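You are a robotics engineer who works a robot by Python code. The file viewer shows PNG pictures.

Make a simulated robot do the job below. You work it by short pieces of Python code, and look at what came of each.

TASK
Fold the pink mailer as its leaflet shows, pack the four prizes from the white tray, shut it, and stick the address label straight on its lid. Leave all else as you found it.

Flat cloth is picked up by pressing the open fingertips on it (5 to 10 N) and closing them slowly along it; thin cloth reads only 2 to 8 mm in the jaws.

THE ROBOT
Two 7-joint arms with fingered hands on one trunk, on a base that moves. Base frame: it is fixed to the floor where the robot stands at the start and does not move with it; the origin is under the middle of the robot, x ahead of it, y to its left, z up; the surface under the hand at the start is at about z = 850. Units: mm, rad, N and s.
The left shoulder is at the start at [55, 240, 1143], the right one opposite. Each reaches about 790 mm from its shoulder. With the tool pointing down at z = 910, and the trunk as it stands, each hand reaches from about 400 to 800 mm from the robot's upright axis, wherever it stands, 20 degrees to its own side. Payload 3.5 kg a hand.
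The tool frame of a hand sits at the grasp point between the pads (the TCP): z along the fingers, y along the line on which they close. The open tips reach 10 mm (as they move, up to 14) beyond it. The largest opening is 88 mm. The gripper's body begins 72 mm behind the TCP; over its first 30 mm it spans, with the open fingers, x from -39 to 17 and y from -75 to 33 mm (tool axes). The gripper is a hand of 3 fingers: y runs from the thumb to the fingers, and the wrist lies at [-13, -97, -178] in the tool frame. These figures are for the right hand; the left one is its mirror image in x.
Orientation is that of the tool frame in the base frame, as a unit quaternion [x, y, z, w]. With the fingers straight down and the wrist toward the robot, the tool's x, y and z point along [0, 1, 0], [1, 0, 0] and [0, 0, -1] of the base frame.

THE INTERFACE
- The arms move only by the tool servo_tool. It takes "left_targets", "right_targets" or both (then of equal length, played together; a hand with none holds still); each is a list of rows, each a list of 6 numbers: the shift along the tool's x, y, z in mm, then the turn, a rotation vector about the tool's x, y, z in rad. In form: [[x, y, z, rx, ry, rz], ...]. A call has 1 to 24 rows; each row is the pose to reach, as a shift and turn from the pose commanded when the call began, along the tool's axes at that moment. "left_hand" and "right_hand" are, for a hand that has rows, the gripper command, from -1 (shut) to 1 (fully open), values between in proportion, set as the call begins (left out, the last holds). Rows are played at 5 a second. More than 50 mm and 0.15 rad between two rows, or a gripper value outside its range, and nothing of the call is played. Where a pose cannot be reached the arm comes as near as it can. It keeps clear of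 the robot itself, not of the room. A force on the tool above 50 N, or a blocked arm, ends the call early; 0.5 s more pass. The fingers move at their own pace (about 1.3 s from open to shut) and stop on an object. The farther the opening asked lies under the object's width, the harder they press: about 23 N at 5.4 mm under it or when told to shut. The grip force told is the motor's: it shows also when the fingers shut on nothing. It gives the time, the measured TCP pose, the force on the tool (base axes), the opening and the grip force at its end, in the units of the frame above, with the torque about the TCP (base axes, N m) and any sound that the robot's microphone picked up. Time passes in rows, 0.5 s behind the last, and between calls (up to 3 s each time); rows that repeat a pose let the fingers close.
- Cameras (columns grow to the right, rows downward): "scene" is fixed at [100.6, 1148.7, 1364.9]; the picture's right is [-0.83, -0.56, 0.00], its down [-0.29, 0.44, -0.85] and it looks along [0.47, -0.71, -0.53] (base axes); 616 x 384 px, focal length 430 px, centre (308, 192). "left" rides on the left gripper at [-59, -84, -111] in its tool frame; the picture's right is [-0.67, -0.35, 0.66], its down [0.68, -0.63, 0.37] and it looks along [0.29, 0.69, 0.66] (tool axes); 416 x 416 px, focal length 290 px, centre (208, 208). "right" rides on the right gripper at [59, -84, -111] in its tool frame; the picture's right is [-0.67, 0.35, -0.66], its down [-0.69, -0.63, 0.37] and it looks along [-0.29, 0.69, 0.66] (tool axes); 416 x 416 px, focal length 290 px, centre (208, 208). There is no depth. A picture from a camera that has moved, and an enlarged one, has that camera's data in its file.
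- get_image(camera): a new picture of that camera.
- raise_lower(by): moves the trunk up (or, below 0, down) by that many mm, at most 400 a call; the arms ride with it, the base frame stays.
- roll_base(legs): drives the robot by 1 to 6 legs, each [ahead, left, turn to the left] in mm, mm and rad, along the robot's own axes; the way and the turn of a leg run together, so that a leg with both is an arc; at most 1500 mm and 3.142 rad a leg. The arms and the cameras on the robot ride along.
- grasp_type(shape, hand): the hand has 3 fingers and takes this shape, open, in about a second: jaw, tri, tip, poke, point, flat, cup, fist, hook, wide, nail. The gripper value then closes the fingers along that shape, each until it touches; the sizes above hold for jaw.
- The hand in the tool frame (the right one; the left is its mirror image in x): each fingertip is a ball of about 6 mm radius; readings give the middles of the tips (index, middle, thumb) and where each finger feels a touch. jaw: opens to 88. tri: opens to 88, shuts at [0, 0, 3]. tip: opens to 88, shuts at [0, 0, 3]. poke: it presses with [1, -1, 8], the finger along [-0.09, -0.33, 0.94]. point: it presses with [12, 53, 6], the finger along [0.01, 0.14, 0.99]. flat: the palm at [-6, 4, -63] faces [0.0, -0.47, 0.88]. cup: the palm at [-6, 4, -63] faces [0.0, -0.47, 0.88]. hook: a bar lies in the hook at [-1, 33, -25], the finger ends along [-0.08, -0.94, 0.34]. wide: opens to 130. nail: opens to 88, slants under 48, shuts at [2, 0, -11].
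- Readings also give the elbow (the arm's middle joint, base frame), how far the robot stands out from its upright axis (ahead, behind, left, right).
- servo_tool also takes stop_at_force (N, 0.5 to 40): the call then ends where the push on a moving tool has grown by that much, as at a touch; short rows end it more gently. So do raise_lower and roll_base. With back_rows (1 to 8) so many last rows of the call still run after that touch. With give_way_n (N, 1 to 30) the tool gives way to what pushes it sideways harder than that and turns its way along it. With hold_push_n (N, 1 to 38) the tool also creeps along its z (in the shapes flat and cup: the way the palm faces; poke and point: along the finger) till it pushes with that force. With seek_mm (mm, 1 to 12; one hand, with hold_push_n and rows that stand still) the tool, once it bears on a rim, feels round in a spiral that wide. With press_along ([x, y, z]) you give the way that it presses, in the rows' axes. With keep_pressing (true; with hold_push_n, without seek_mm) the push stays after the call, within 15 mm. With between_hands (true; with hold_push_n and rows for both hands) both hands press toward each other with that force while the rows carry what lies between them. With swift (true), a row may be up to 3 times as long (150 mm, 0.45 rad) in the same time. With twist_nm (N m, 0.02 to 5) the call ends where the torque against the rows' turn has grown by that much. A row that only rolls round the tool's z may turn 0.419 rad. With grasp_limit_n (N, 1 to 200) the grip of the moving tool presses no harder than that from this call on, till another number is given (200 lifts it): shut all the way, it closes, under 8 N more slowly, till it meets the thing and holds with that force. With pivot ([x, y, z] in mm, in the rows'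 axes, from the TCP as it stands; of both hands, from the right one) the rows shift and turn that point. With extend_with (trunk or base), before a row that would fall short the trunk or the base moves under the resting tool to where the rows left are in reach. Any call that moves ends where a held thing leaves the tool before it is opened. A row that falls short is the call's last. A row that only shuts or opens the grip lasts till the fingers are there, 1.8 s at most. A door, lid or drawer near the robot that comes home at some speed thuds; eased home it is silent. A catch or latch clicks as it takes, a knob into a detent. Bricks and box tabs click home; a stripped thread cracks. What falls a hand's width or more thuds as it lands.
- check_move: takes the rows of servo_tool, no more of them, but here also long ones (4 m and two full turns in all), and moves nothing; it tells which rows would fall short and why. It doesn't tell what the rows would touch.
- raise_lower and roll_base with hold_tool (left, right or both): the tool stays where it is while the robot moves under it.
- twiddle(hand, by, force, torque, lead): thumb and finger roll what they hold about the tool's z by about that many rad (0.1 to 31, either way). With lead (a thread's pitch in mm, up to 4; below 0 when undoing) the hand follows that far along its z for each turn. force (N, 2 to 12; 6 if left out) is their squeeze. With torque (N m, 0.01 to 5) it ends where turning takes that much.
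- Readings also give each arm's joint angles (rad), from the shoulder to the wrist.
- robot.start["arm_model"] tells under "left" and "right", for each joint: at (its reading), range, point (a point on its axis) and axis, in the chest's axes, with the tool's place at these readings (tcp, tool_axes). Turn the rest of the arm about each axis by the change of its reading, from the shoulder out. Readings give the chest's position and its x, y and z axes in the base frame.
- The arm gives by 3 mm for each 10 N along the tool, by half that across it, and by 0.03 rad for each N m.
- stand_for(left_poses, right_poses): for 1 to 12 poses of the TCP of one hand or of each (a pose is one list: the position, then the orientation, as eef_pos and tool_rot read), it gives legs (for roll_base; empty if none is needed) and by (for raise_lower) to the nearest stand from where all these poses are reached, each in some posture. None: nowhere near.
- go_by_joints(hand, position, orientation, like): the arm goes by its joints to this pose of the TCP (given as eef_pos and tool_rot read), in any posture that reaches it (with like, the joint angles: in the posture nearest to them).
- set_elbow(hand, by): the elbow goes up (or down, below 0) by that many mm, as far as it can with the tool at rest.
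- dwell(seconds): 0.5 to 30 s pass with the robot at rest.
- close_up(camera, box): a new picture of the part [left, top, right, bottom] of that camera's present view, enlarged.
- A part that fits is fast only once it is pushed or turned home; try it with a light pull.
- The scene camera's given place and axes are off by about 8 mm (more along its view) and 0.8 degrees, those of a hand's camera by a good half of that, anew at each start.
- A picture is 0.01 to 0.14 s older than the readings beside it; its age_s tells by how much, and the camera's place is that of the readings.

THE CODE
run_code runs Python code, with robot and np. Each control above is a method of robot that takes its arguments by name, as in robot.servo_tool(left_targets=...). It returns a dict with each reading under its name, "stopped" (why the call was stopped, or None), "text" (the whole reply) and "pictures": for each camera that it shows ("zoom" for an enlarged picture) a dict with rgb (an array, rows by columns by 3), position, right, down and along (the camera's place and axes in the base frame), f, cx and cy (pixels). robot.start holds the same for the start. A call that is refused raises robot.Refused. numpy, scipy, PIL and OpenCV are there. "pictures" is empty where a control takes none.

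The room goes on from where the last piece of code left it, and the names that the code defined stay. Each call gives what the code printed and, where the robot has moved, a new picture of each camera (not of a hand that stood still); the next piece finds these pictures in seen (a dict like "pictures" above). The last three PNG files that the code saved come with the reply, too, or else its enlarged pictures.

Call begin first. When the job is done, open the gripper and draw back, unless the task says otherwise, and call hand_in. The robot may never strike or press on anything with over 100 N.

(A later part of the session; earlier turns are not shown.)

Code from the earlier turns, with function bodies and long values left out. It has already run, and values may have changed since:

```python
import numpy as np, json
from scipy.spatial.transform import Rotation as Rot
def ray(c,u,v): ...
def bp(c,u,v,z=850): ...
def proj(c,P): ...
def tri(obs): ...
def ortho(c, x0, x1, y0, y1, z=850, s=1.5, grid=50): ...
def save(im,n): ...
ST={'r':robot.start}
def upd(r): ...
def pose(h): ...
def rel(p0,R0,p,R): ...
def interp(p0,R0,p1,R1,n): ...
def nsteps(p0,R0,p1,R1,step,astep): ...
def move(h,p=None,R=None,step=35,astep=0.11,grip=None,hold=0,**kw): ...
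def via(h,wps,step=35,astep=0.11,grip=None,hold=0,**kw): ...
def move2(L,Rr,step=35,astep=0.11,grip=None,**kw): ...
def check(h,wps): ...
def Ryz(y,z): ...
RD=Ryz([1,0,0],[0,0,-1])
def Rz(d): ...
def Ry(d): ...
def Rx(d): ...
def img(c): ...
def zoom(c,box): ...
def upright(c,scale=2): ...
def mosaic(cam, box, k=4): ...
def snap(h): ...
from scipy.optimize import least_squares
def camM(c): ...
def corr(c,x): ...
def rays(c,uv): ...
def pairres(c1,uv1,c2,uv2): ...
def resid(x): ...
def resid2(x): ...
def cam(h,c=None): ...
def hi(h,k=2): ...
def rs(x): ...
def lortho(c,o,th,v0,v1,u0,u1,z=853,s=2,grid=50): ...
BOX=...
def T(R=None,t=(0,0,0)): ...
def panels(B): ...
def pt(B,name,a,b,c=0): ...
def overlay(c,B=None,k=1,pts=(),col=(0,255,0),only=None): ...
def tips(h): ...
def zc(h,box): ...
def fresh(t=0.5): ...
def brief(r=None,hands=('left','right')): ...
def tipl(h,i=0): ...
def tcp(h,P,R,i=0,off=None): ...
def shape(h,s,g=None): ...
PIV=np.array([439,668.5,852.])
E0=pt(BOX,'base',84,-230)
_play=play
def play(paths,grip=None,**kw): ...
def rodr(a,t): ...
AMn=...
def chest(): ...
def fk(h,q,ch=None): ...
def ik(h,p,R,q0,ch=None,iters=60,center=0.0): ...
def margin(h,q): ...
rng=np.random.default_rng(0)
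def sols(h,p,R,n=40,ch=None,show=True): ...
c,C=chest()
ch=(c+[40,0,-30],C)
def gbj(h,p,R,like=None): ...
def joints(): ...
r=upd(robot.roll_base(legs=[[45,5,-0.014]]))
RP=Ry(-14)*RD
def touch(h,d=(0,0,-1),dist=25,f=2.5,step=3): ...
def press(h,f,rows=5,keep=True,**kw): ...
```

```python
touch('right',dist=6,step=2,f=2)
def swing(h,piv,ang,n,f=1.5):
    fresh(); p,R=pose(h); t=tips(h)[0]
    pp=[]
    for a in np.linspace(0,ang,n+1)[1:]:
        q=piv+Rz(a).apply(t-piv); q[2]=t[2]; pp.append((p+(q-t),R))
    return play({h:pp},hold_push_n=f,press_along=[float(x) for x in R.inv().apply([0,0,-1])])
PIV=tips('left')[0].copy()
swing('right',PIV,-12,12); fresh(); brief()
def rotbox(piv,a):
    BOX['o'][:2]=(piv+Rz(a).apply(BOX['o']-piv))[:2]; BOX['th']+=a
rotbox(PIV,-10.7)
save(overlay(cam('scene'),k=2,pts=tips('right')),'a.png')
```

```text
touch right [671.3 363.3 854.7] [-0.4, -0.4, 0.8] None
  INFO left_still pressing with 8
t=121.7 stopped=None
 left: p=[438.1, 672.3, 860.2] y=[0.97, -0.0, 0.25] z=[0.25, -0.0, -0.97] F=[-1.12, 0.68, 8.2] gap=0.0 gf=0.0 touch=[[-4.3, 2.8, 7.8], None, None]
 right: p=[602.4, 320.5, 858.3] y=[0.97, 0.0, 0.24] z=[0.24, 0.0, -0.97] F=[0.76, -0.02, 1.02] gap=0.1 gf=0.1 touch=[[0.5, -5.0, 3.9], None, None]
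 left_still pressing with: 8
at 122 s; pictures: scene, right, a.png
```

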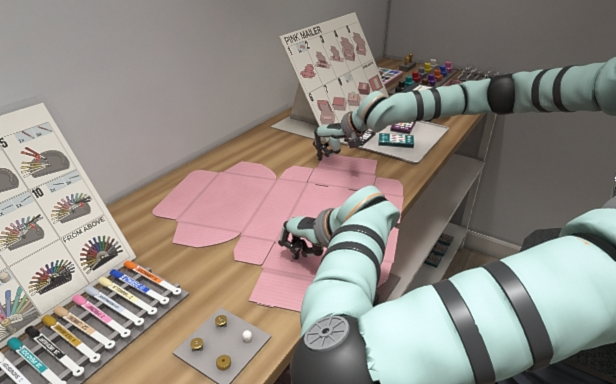

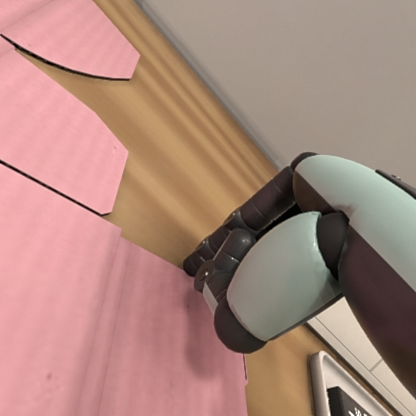

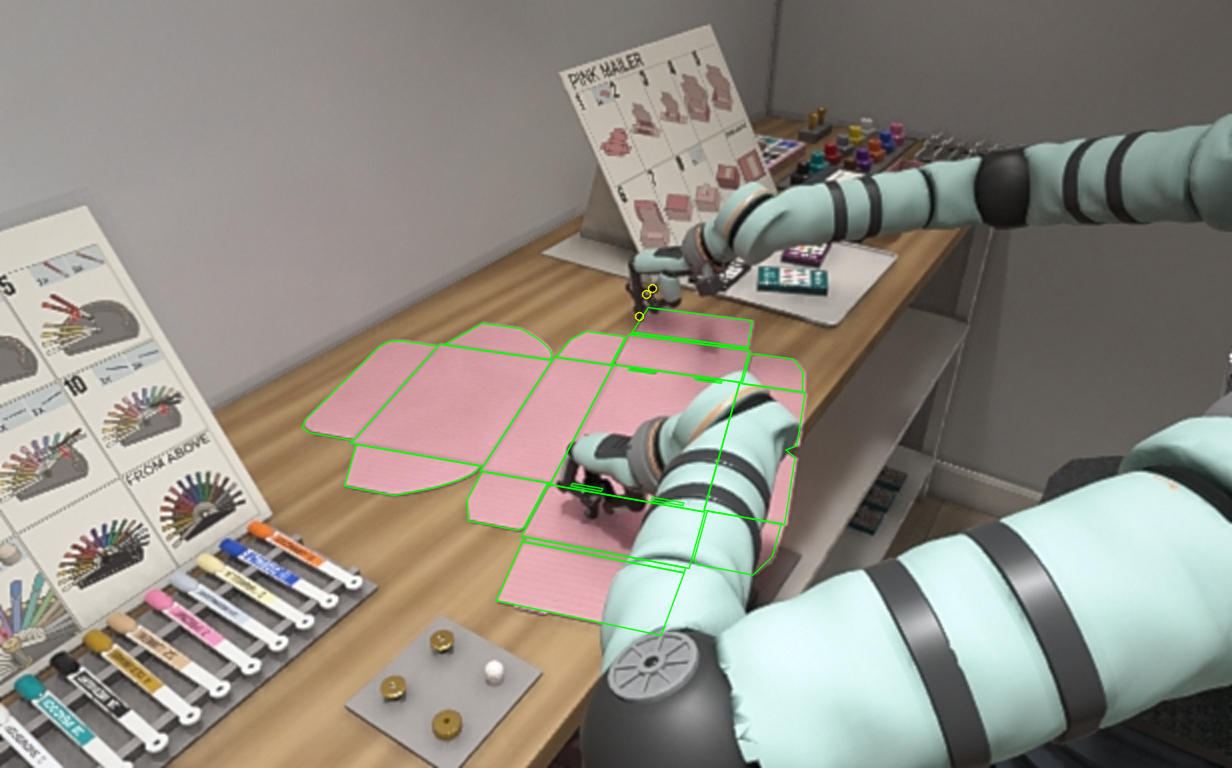

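```python
joints()
swing('right',PIV,-18,18); fresh(); brief(); joints()
rotbox(PIV,-18); print(BOX['o'],BOX['th'])
p,R=pose('right'); move('right',p+[15,0,60])
save(overlay(cam('scene'),k=2,pts=tips('right')),'a.png')
```

```text
left [0.998, 0.979, -1.159, 2.079, 0.702, -1.524, 1.913] elbow [192.9, 948.9, 1052.9]
right [1.121, 0.763, -1.019, 1.335, 0.759, -1.033, 1.319] elbow [233.5, 134.6, 1044.0]
  INFO left_still pressing with 8
t=126.9 stopped=None
 left: p=[438.6, 671.0, 859.9] y=[0.97, -0.0, 0.25] z=[0.25, -0.0, -0.97] F=[-0.57, 1.2, 8.19] gap=0.0 gf=0.1 touch=[[-3.2, 6.3, 8.6], None, None]
 right: p=[486.4, 286.8, 858.0] y=[0.97, 0.0, 0.24] z=[0.24, 0.0, -0.97] F=[1.18, -0.09, 0.99] gap=0.1 gf=0.1 touch=[[2.0, -5.2, 4.7], None, None]
 left_still pressing with: 8
left [0.998, 0.977, -1.159, 2.079, 0.7, -1.525, 1.915] elbow [192.6, 947.9, 1051.6]
right [0.859, 1.033, -0.93, 1.897, 0.7, -1.246, 1.559] elbow [161.7, 57.2, 1041.2]
[415.7 520.2 852. ] 0.0
  INFO left_still pressing with 8
at 129 s; pictures: scene, right, a.png
```

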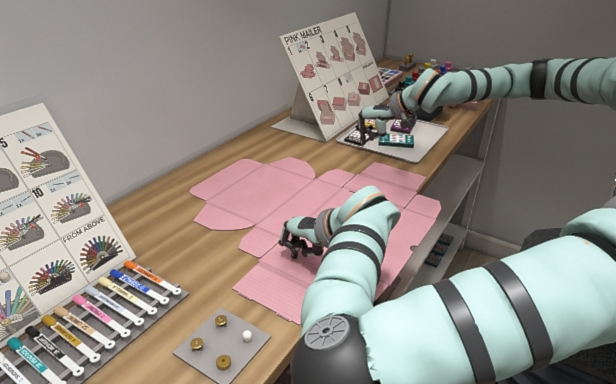

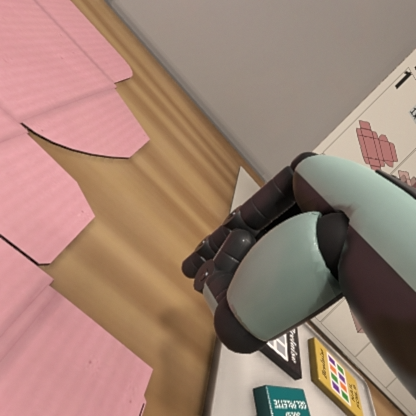

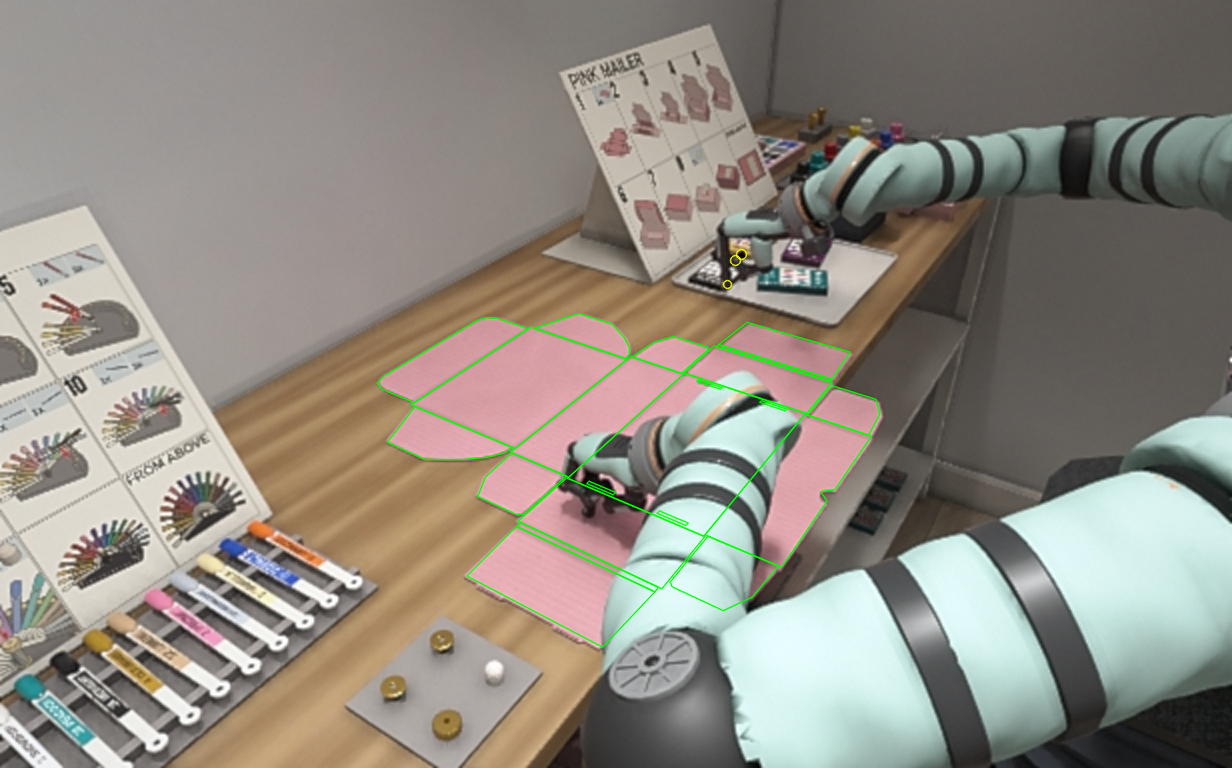

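```python
p,R=pose('left'); move('left',p+[0,0,110])
p,R=pose('right'); move('right',p+[0,0,50])
r=upd(robot.roll_base(legs=[[-55,0,0]])); fresh(); print(r['robot x, y, heading'])
shape('left','nail',0.0); print(ST['r']['left_fingertips'])
RH=Rz(65)*Ry(-8)*RD
H=pt(BOX,'base',22,-25)
RL=Ry(-30)*RD
def W(v,u,z=0): return pt(BOX,'base',v,u,z)
print(check('right',[(tcp('right',H+[0,0,30],RH),RH),(tcp('right',H+[0,0,5],RH),RH)]))
print(check('left',[(tcp('left',W(-175,80,60),RL,2),RL),(tcp('left',W(-175,80,-12),RL,2),RL),(tcp('left',W(-135,80,-10),RL,2),RL),(tcp('left',W(-80,80,62),RL,2),RL),(tcp('left',W(-30,80,50),RL,2),RL)]))
```

```text
[-137.8, 516.1, -0.004]
[[0.0, 28.1, -10.8], [7.5, -3.0, -40.1], [0.2, -29.3, -11.5]]
every row is in reach
right fingertips at the last pose, as now bent (base frame): [[437.0, 494.0, 857.0], [442.0, 482.0, 899.0], [430.0, 488.0, 895.0]]
every row is in reach
left fingertips at the last pose, as now bent (base frame): [[436.0, 599.0, 930.0], [395.0, 607.0, 939.0], [387.0, 599.0, 901.0]]
at 137 s; pictures: scene, right, left
```

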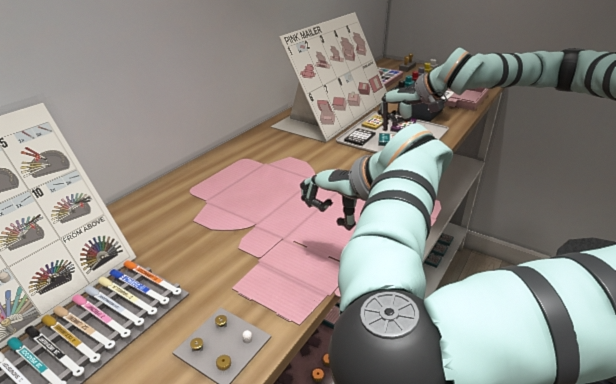

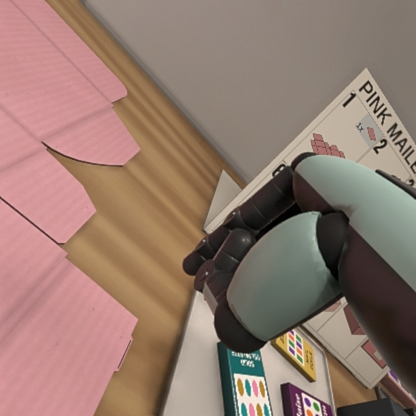

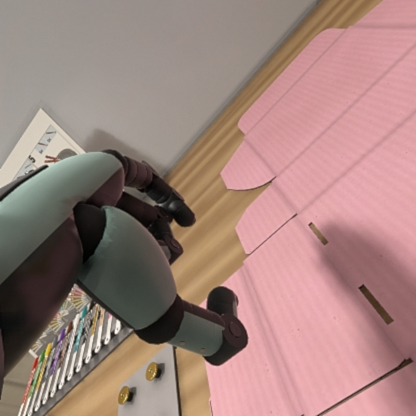

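```python
via('left',[(tcp('left',W(-175,80,70),RL,2),RL)])
via('right',[(tcp('right',H+[0,0,60],RH),RH),(tcp('right',H+[0,0,20],RH),RH)])
touch('right'); press('right',12)
via('left',[(tcp('left',W(-168,80,-11),RL,2),RL),(tcp('left',W(-140,80,-11),RL,2),RL)],step=15); fresh(); brief(); print(tips('left'))
def views(k=2,scene=True,name='a.png',only=None):
    save(np.hstack([overlay(cam(h),k=k,pts=list(tips('left'))+list(tips('right')),only=only) for h in('left','right')]),name)
    if scene: save(overlay(cam('scene'),k=2,pts=list(tips('left'))+list(tips('right')),only=only),'b.png')
views(scene=False)
```

```text
touch right [437.9 495.3 859.5] [-0.5, 0.2, -0.1] None
  INFO right_still pressing with 12
t=148.6 stopped=None
 left: p=[308.5, 599.5, 844.2] y=[0.87, 0.0, 0.5] z=[0.5, -0.0, -0.87] F=[-0.2, -0.04, 0.51] gap=44.4 gf=0.0 touch=None
 right: p=[438.7, 492.7, 862.0] y=[0.42, 0.89, 0.14] z=[0.06, 0.13, -0.99] F=[-2.44, -2.65, 12.76] gap=0.1 gf=0.1 touch=[[3.2, 2.7, 8.8], None, None]
 right_still pressing with: 12
[[327.4 599.6 867.6]
 [285.9 607.1 877.4]
 [277.4 599.7 839.5]]
at 149 s; pictures: scene, right, left, a.png
```

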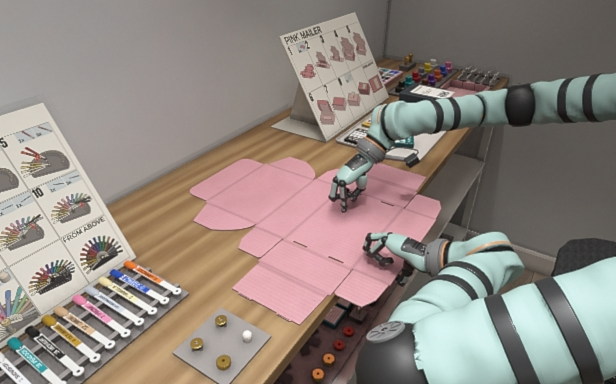

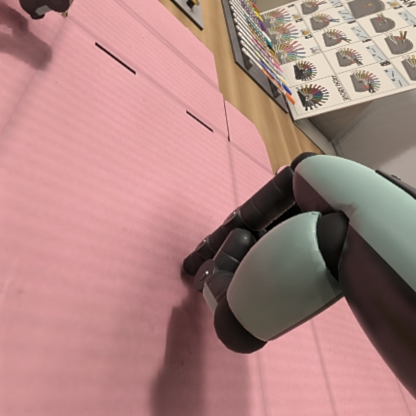

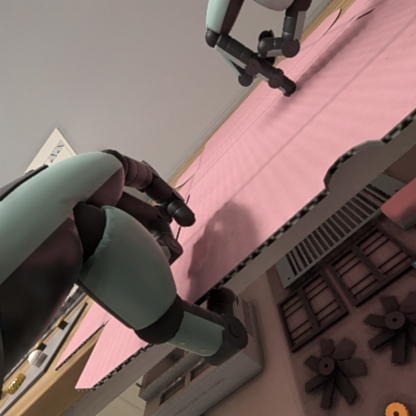

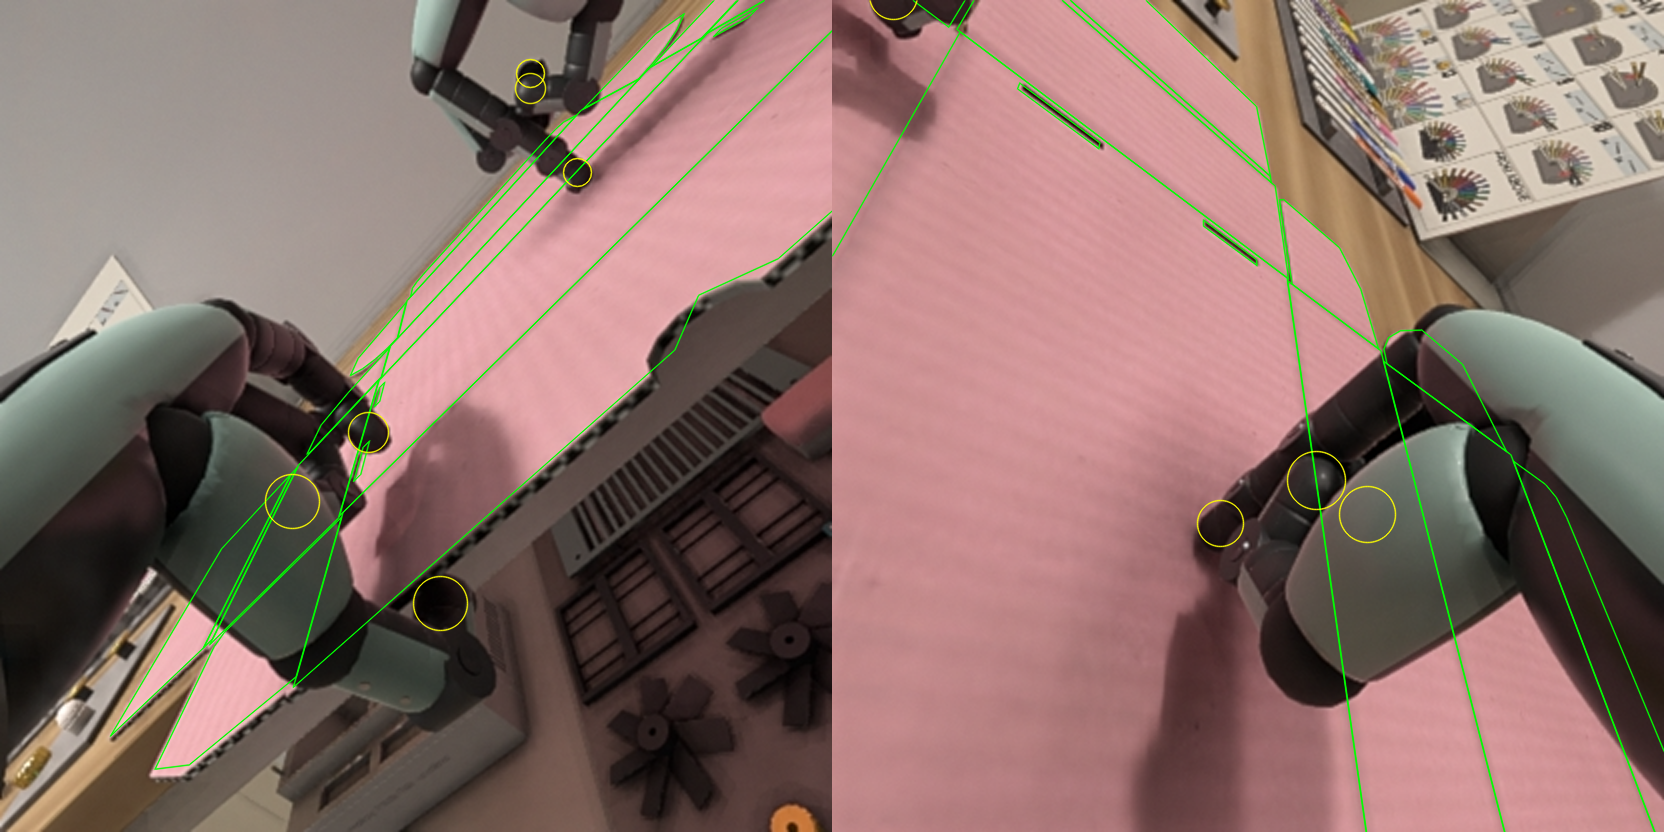

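```python
def arcpts(name,key,angs,a,b,c):
    out=[]
    for t in angs:
        B=dict(BOX); B[key]=t; out.append(pt(B,name,a,b,c))
    return out
def fold(h,name,key,a0,a1,a,b,c,R,i,dang=6,**kw):
    n=max(1,int(np.ceil(abs(a1-a0)/dang))); angs=np.linspace(a0,a1,n+1)[1:]
    Rs=[R(t) if callable(R) else R for t in angs]
    fresh()
    pp=[(tcp(h,P,Rr,i),Rr) for P,Rr in zip(arcpts(name,key,angs,a,b,c),Rs)]
    r=play({h:pp},**kw); r=fresh(); BOX[key]=a1
    print(f'  {key}->{a1} F',r[h+'_mean force'],'touch',r.get(h+'_touch'),'other',r[('left' if h=='right' else 'right')+'_mean force'])
    return r
for a0,a1 in [(0,20),(20,45),(45,70),(70,95)]:
    fold('left','front','front',a0,a1,63,-80,-8,RL,2)
views(scene=True)
```

```text
INFO right_still pressing with 12
  front->20 F [-0.31, 1.14, -3.08] touch [None, None, [-0.8, -25.2, -14.9]] other [-1.64, -3.2, 13.16]
  INFO right_still pressing with 12
  front->45 F [-2.11, 1.33, -3.91] touch [None, None, [0.1, -25.3, -14.6]] other [3.1, -2.13, 13.84]
  INFO right_still pressing with 12
  front->70 F [-3.16, 0.16, -3.08] touch [None, None, [-1.2, -24.3, -12.0]] other [3.39, 2.92, 9.75]
  INFO right_still pressing with 12
  front->95 F [-2.42, 2.12, -1.89] touch [None, None, [-3.6, -23.5, -9.1]] other [1.56, -3.49, 13.48]
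at 159 s; pictures: scene, left, a.png, b.png
```

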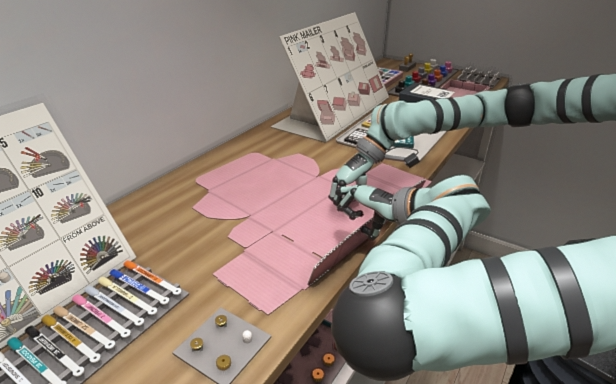

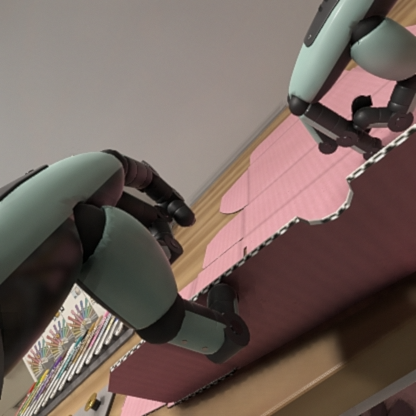

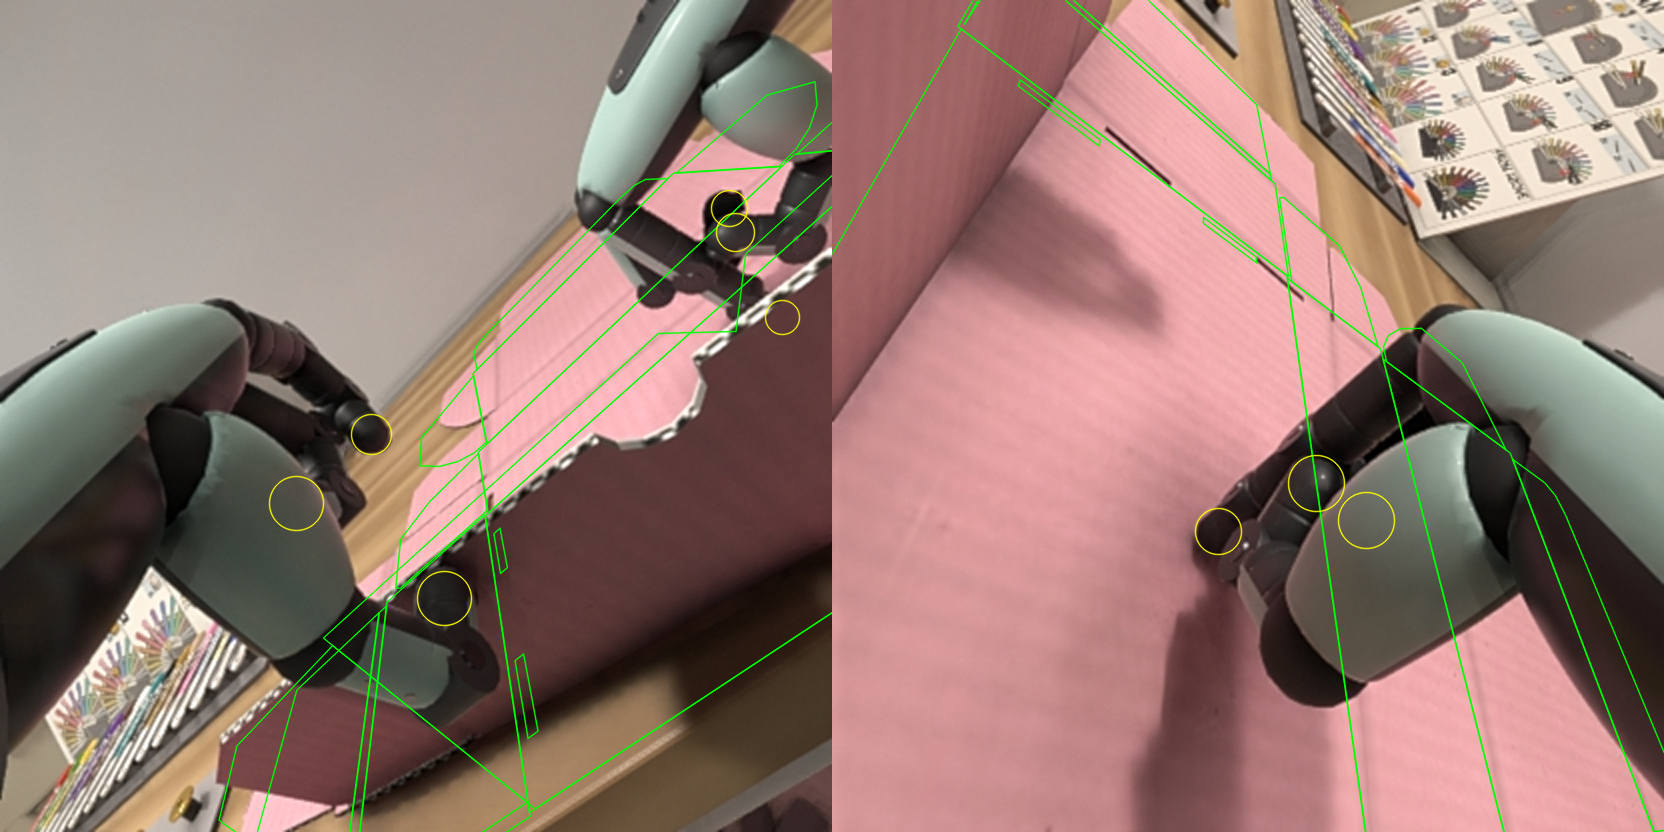

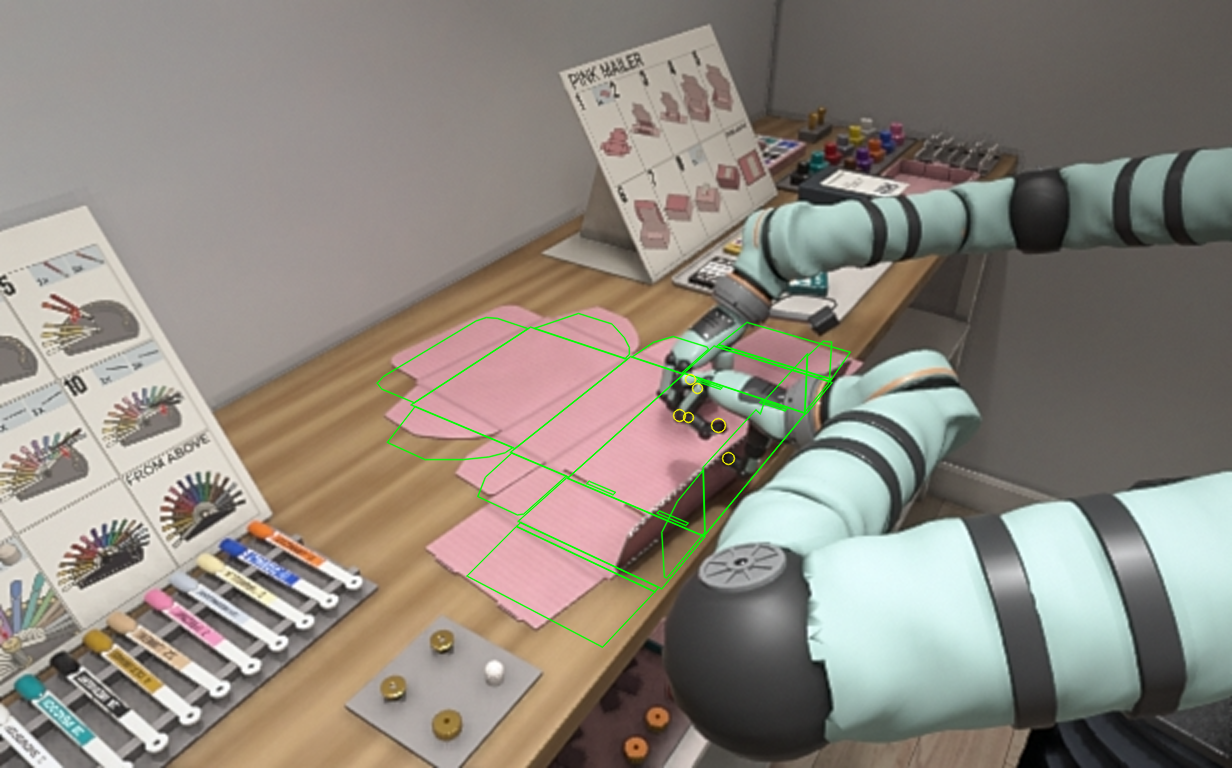

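```python
def fit(obs,keys,B=None,show=True):
    # obs: (cam, k, name, (a,b[,c]), (u,v)); keys among x,y,z,th and crease angles
    B=B or BOX
    def mk(x):
        D=dict(B); D['o']=B['o'].copy()
        for kk,v in zip(keys,x):
            if kk in 'xyz': D['o']['xyz'.index(kk)]=v
            else: D[kk]=v
        return D
    x0=[B['o']['xyz'.index(kk)] if kk in 'xyz' else B[kk] for kk in keys]
    def rs(x):
        F,_=panels(mk(x)); out=[]
        for c,k,n,ab,uv in obs:
            ab=list(ab)+[0]*(3-len(ab)); P=(F[n]@(ab+[1]))[:3]
            out.append((proj(c,P)-np.array(uv)/k)*((P-c['position'])@c['along'])/c['f'])
        return np.concatenate(out+[(np.array(x)-x0)*0.01])
    s=least_squares(rs,x0,loss='soft_l1',f_scale=2)
    D=mk(s.x)
    if show: print({k:round(v,1) for k,v in zip(keys,s.x)},'res',s.fun[:2*len(obs)])
    B.update(D); return D
cs,cl,cr=cam('scene'),cam('left'),cam('right')
fit([(cs,2,'iL',(70.5,-68),(427,549)),(cs,2,'iL',(70.5,68),(537,629)),(cs,2,'wingL',(63,-115),(386,414)),(cs,2,'wingR',(63,115),(597,307)),
(cl,2,'front',(73,-10),(596,437)),(cl,2,'front',(73,10),(697,358)),(cr,2,'base',(-39,109),(1138-832,156)),(cr,2,'base',(39,109),(1281-832,279))],['x','y','th','front'])
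views()
```

```text
{'x': np.float64(430.9), 'y': np.float64(526.4), 'th': np.float64(-8.0), 'front': np.float64(73.2)} res [-0.6 -0.6 -0.3 -0.2 -0.9  2.7  1.   0.1  1.6 -1.1  0.   0.4  0.2 -0.3 -0.1 -0.3]
at 159 s; pictures: a.png, b.png
```

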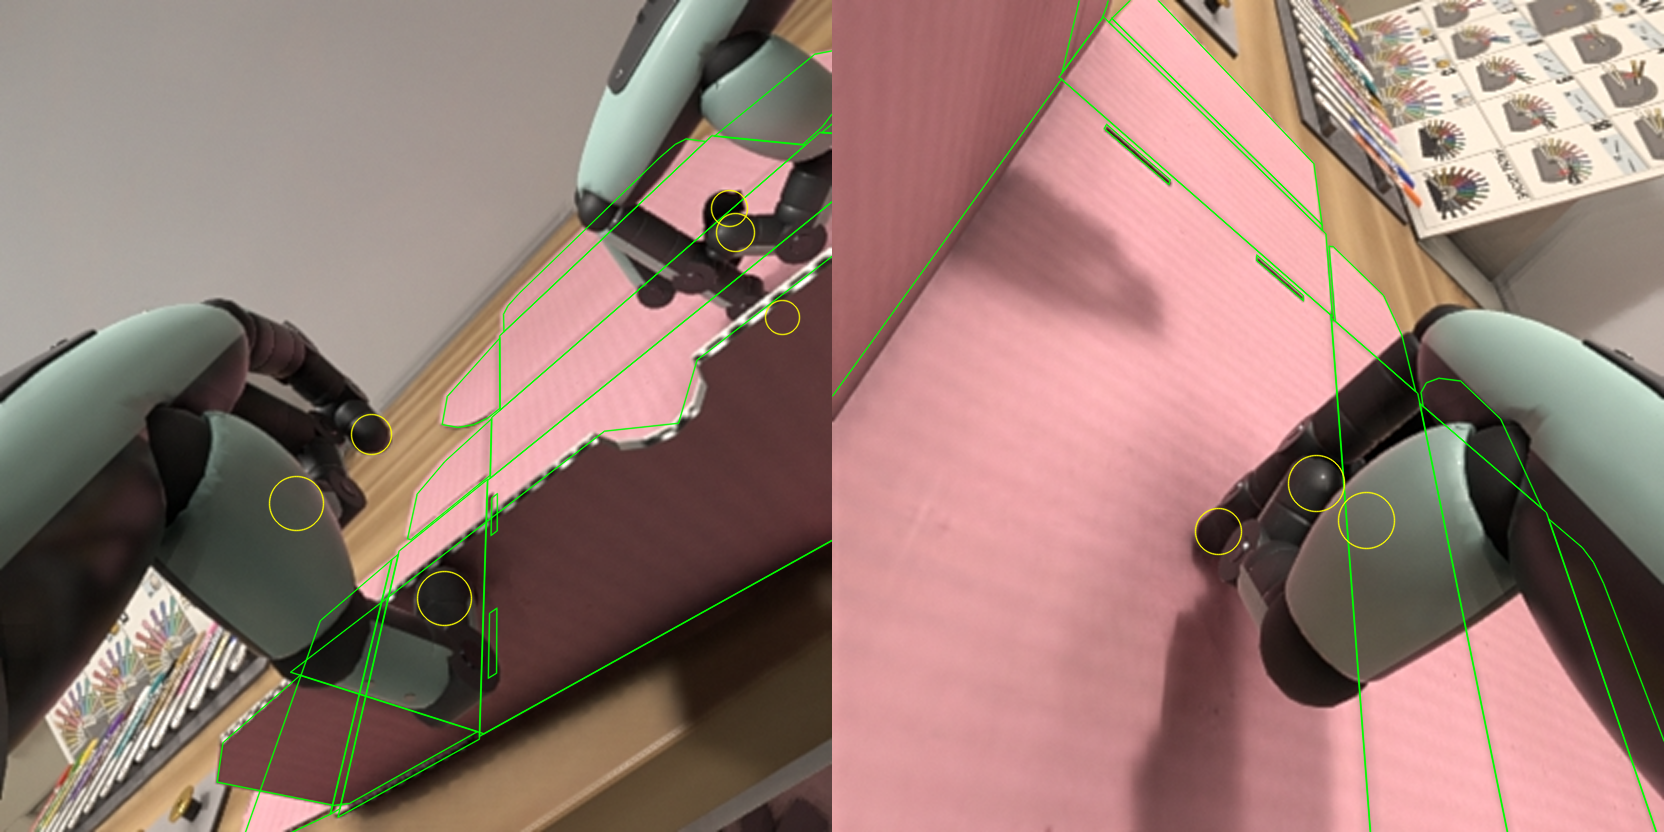

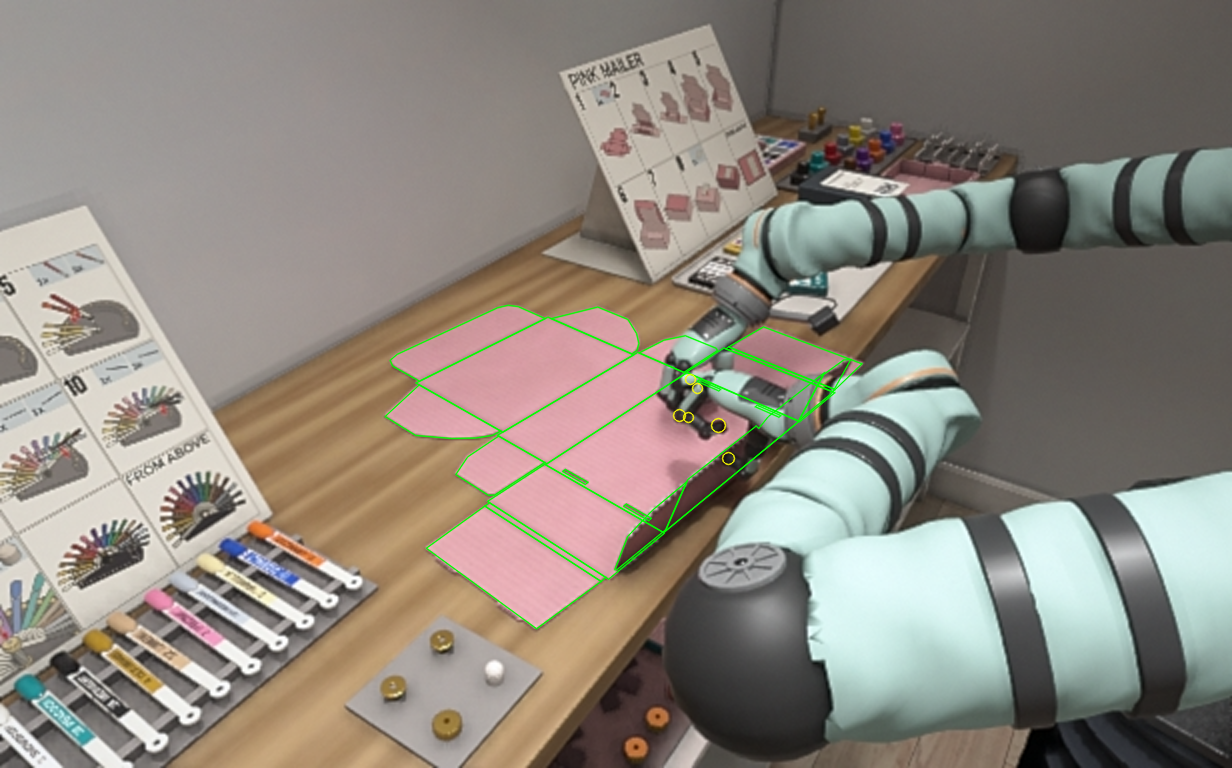

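```python
p,R=pose('left'); move('left',p+[-50,5,-5],step=10); fresh(2); brief()
views()
```

```text
INFO right_still pressing with 12
t=162.4 stopped=None
 left: p=[322.9, 605.5, 914.2] y=[0.87, 0.0, 0.5] z=[0.5, 0.01, -0.87] F=[-0.03, -0.11, 0.04] gap=44.3 gf=0.2 touch=None
 right: p=[439.2, 491.4, 861.3] y=[0.42, 0.89, 0.14] z=[0.06, 0.13, -0.99] F=[-0.95, -4.03, 13.77] gap=0.1 gf=0.0 touch=[[4.8, 5.1, 8.8], None, None]
 right_still pressing with: 12
at 162 s; pictures: scene, left, a.png, b.png
```

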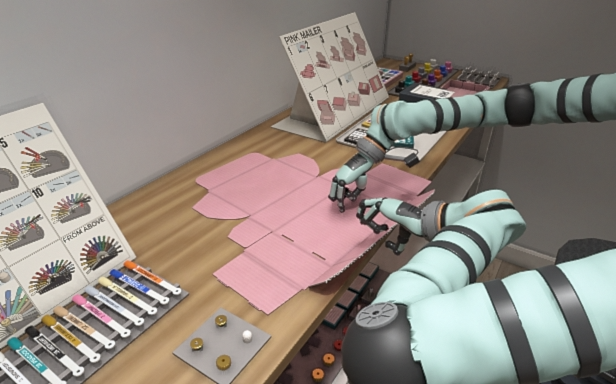

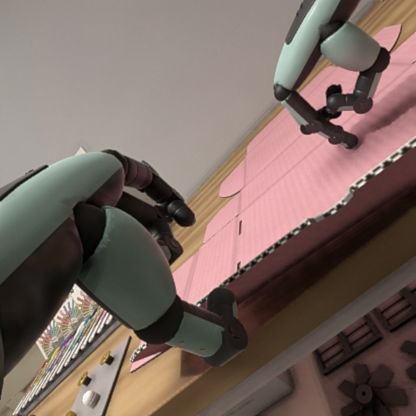

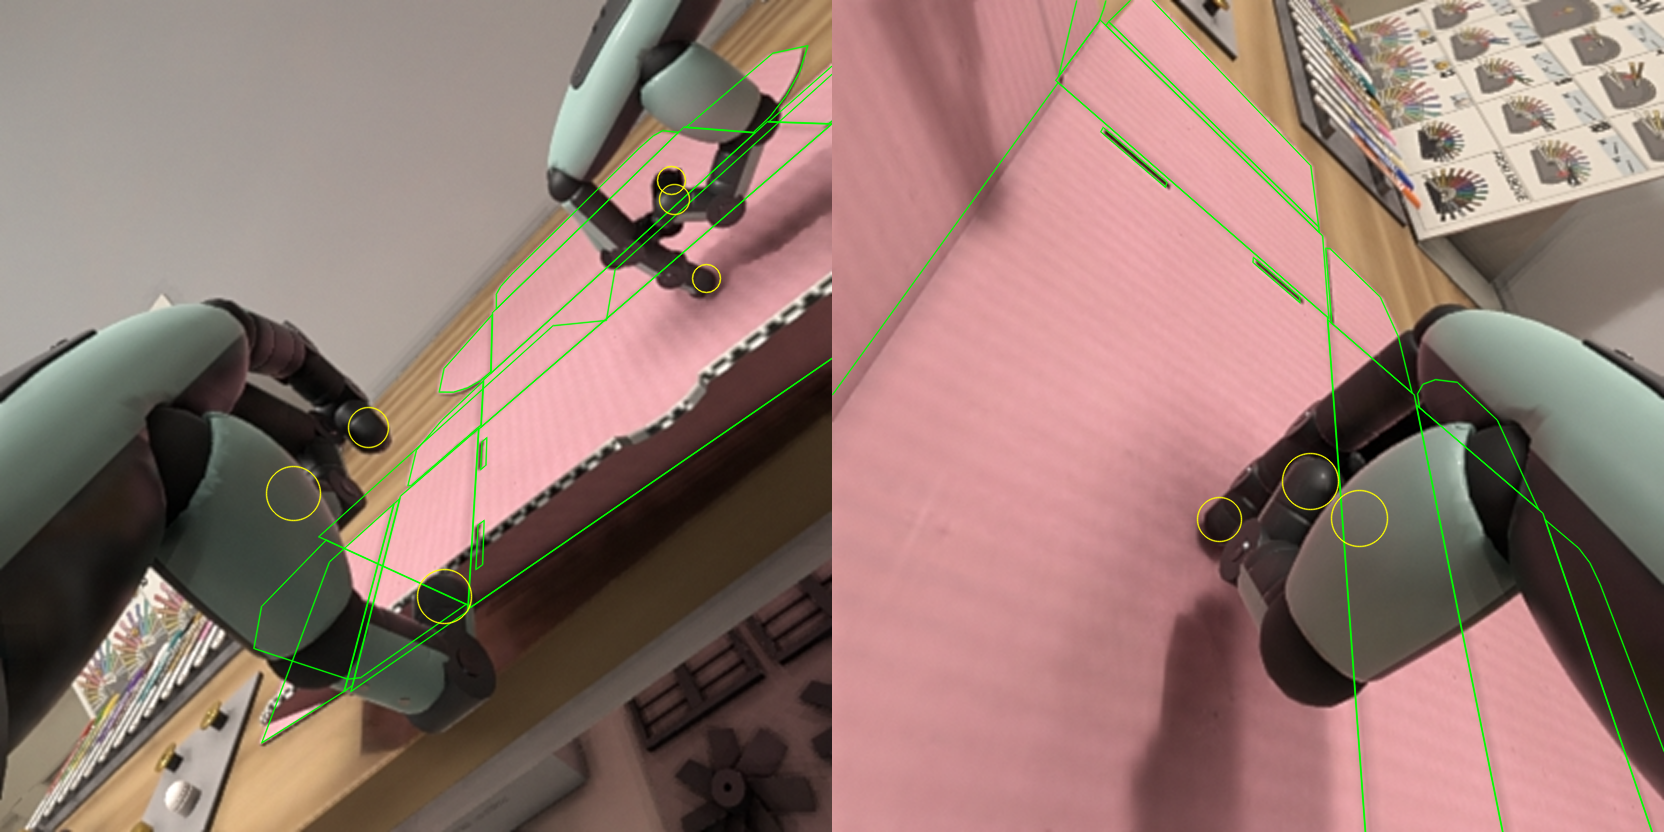

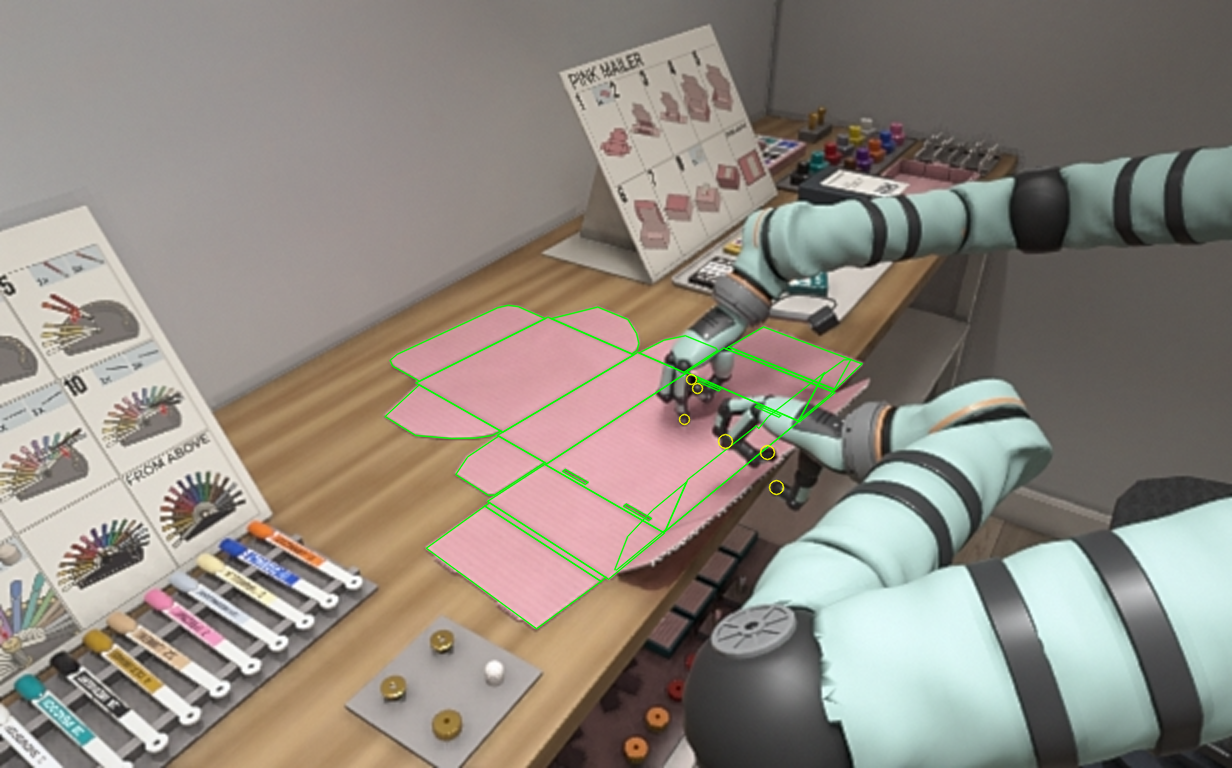

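```python
cs,cl,cr=cam('scene'),cam('left'),cam('right')
fit([(cl,2,'front',(73,-10),(616,441)),(cl,2,'front',(73,10),(703,378)),(cs,2,'eFR',(70,-54),(868,380))],['front'])
def loc(P,name='base',B=None):
    return (np.linalg.inv(panels(B or BOX)[0][name])@np.append(P,1))[:3]
print(loc(tips('right')[0]),loc(tips('left')[2]))
```

```text
{'front': np.float64(43.1)} res [ 2.6 -1.4  1.  -0.6  1.3 -1. ]
[ 13.  -29.8   6.5] [-148.5   58.7   57. ]
at 162 s; pictures: none, as the robot has not moved
```

```python
p,R=pose('left'); move('left',p+[-30,0,30]); shape('left','poke')
press('right',18)
def RLf(t): return Rz(BOX['th']-15)*Ry(-np.interp(t,[40,90,135],[72,66,48]))*RD
bb=-loc(tips('right')[0])[1]-3
wp=[(tcp('left',P,RLf(t)),RLf(t)) for t in (25,60,90,130) for P in arcpts('front','front',[t],61,bb,-8)]
print(bb,check('left',wp)); joints()
```

```text
INFO right_still pressing with 12
34.402056383365014 every row is in reach
left fingertips at the last pose, as now bent (base frame): [[385.0, 497.0, 902.0], [359.0, 519.0, 927.0], [357.0, 506.0, 924.0]]
left [1.04, 0.782, -1.239, 2.47, 0.794, -2.368, 2.423] elbow [162.6, 899.0, 1027.4]
right [1.159, 0.623, -1.002, 1.354, 1.672, -0.929, -0.119] elbow [190.9, 176.4, 1042.3]
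at 167 s; pictures: scene, left
```

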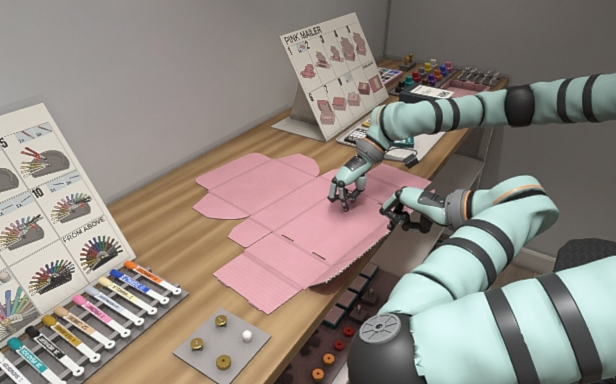

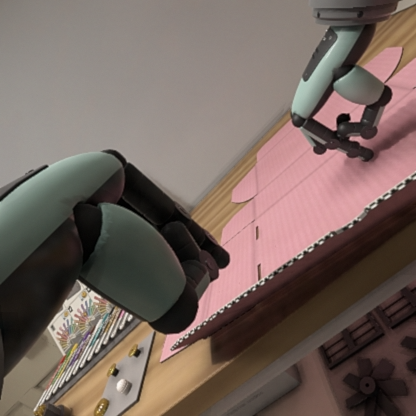

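```python
p0=wp[0][0]
via('left',[(p0+[-25,0,60],RLf(25)),(p0+[-20,0,0],RLf(25)),(p0,RLf(25))],step=25)
for a0,a1 in [(25,60),(60,90),(90,105),(105,120)]:
    fold('left','front','front',a0,a1,61,bb,-8,RLf,0)
views()
```

```text
INFO right_still pressing with 18
  INFO right_still pressing with 18
  front->60 F [-2.44, -0.62, -1.18] touch [[2.1, -0.1, 7.0], None, None] other [-0.66, 1.01, 18.32]
  INFO right_still pressing with 18
  front->90 F [-3.73, -0.05, -1.25] touch [[3.4, 2.5, 7.6], None, None] other [2.11, 3.36, 17.09]
  INFO right_still pressing with 18
  front->105 F [-4.24, -1.67, -1.24] touch [[2.1, 1.2, 6.9], None, None] other [2.24, 4.83, 17.42]
  INFO right_still pressing with 18
  front->120 F [-2.63, 0.84, 1.31] touch [[2.6, 6.7, 8.7], None, None] other [3.7, 4.03, 16.12]
at 179 s; pictures: scene, left, a.png, b.png
```

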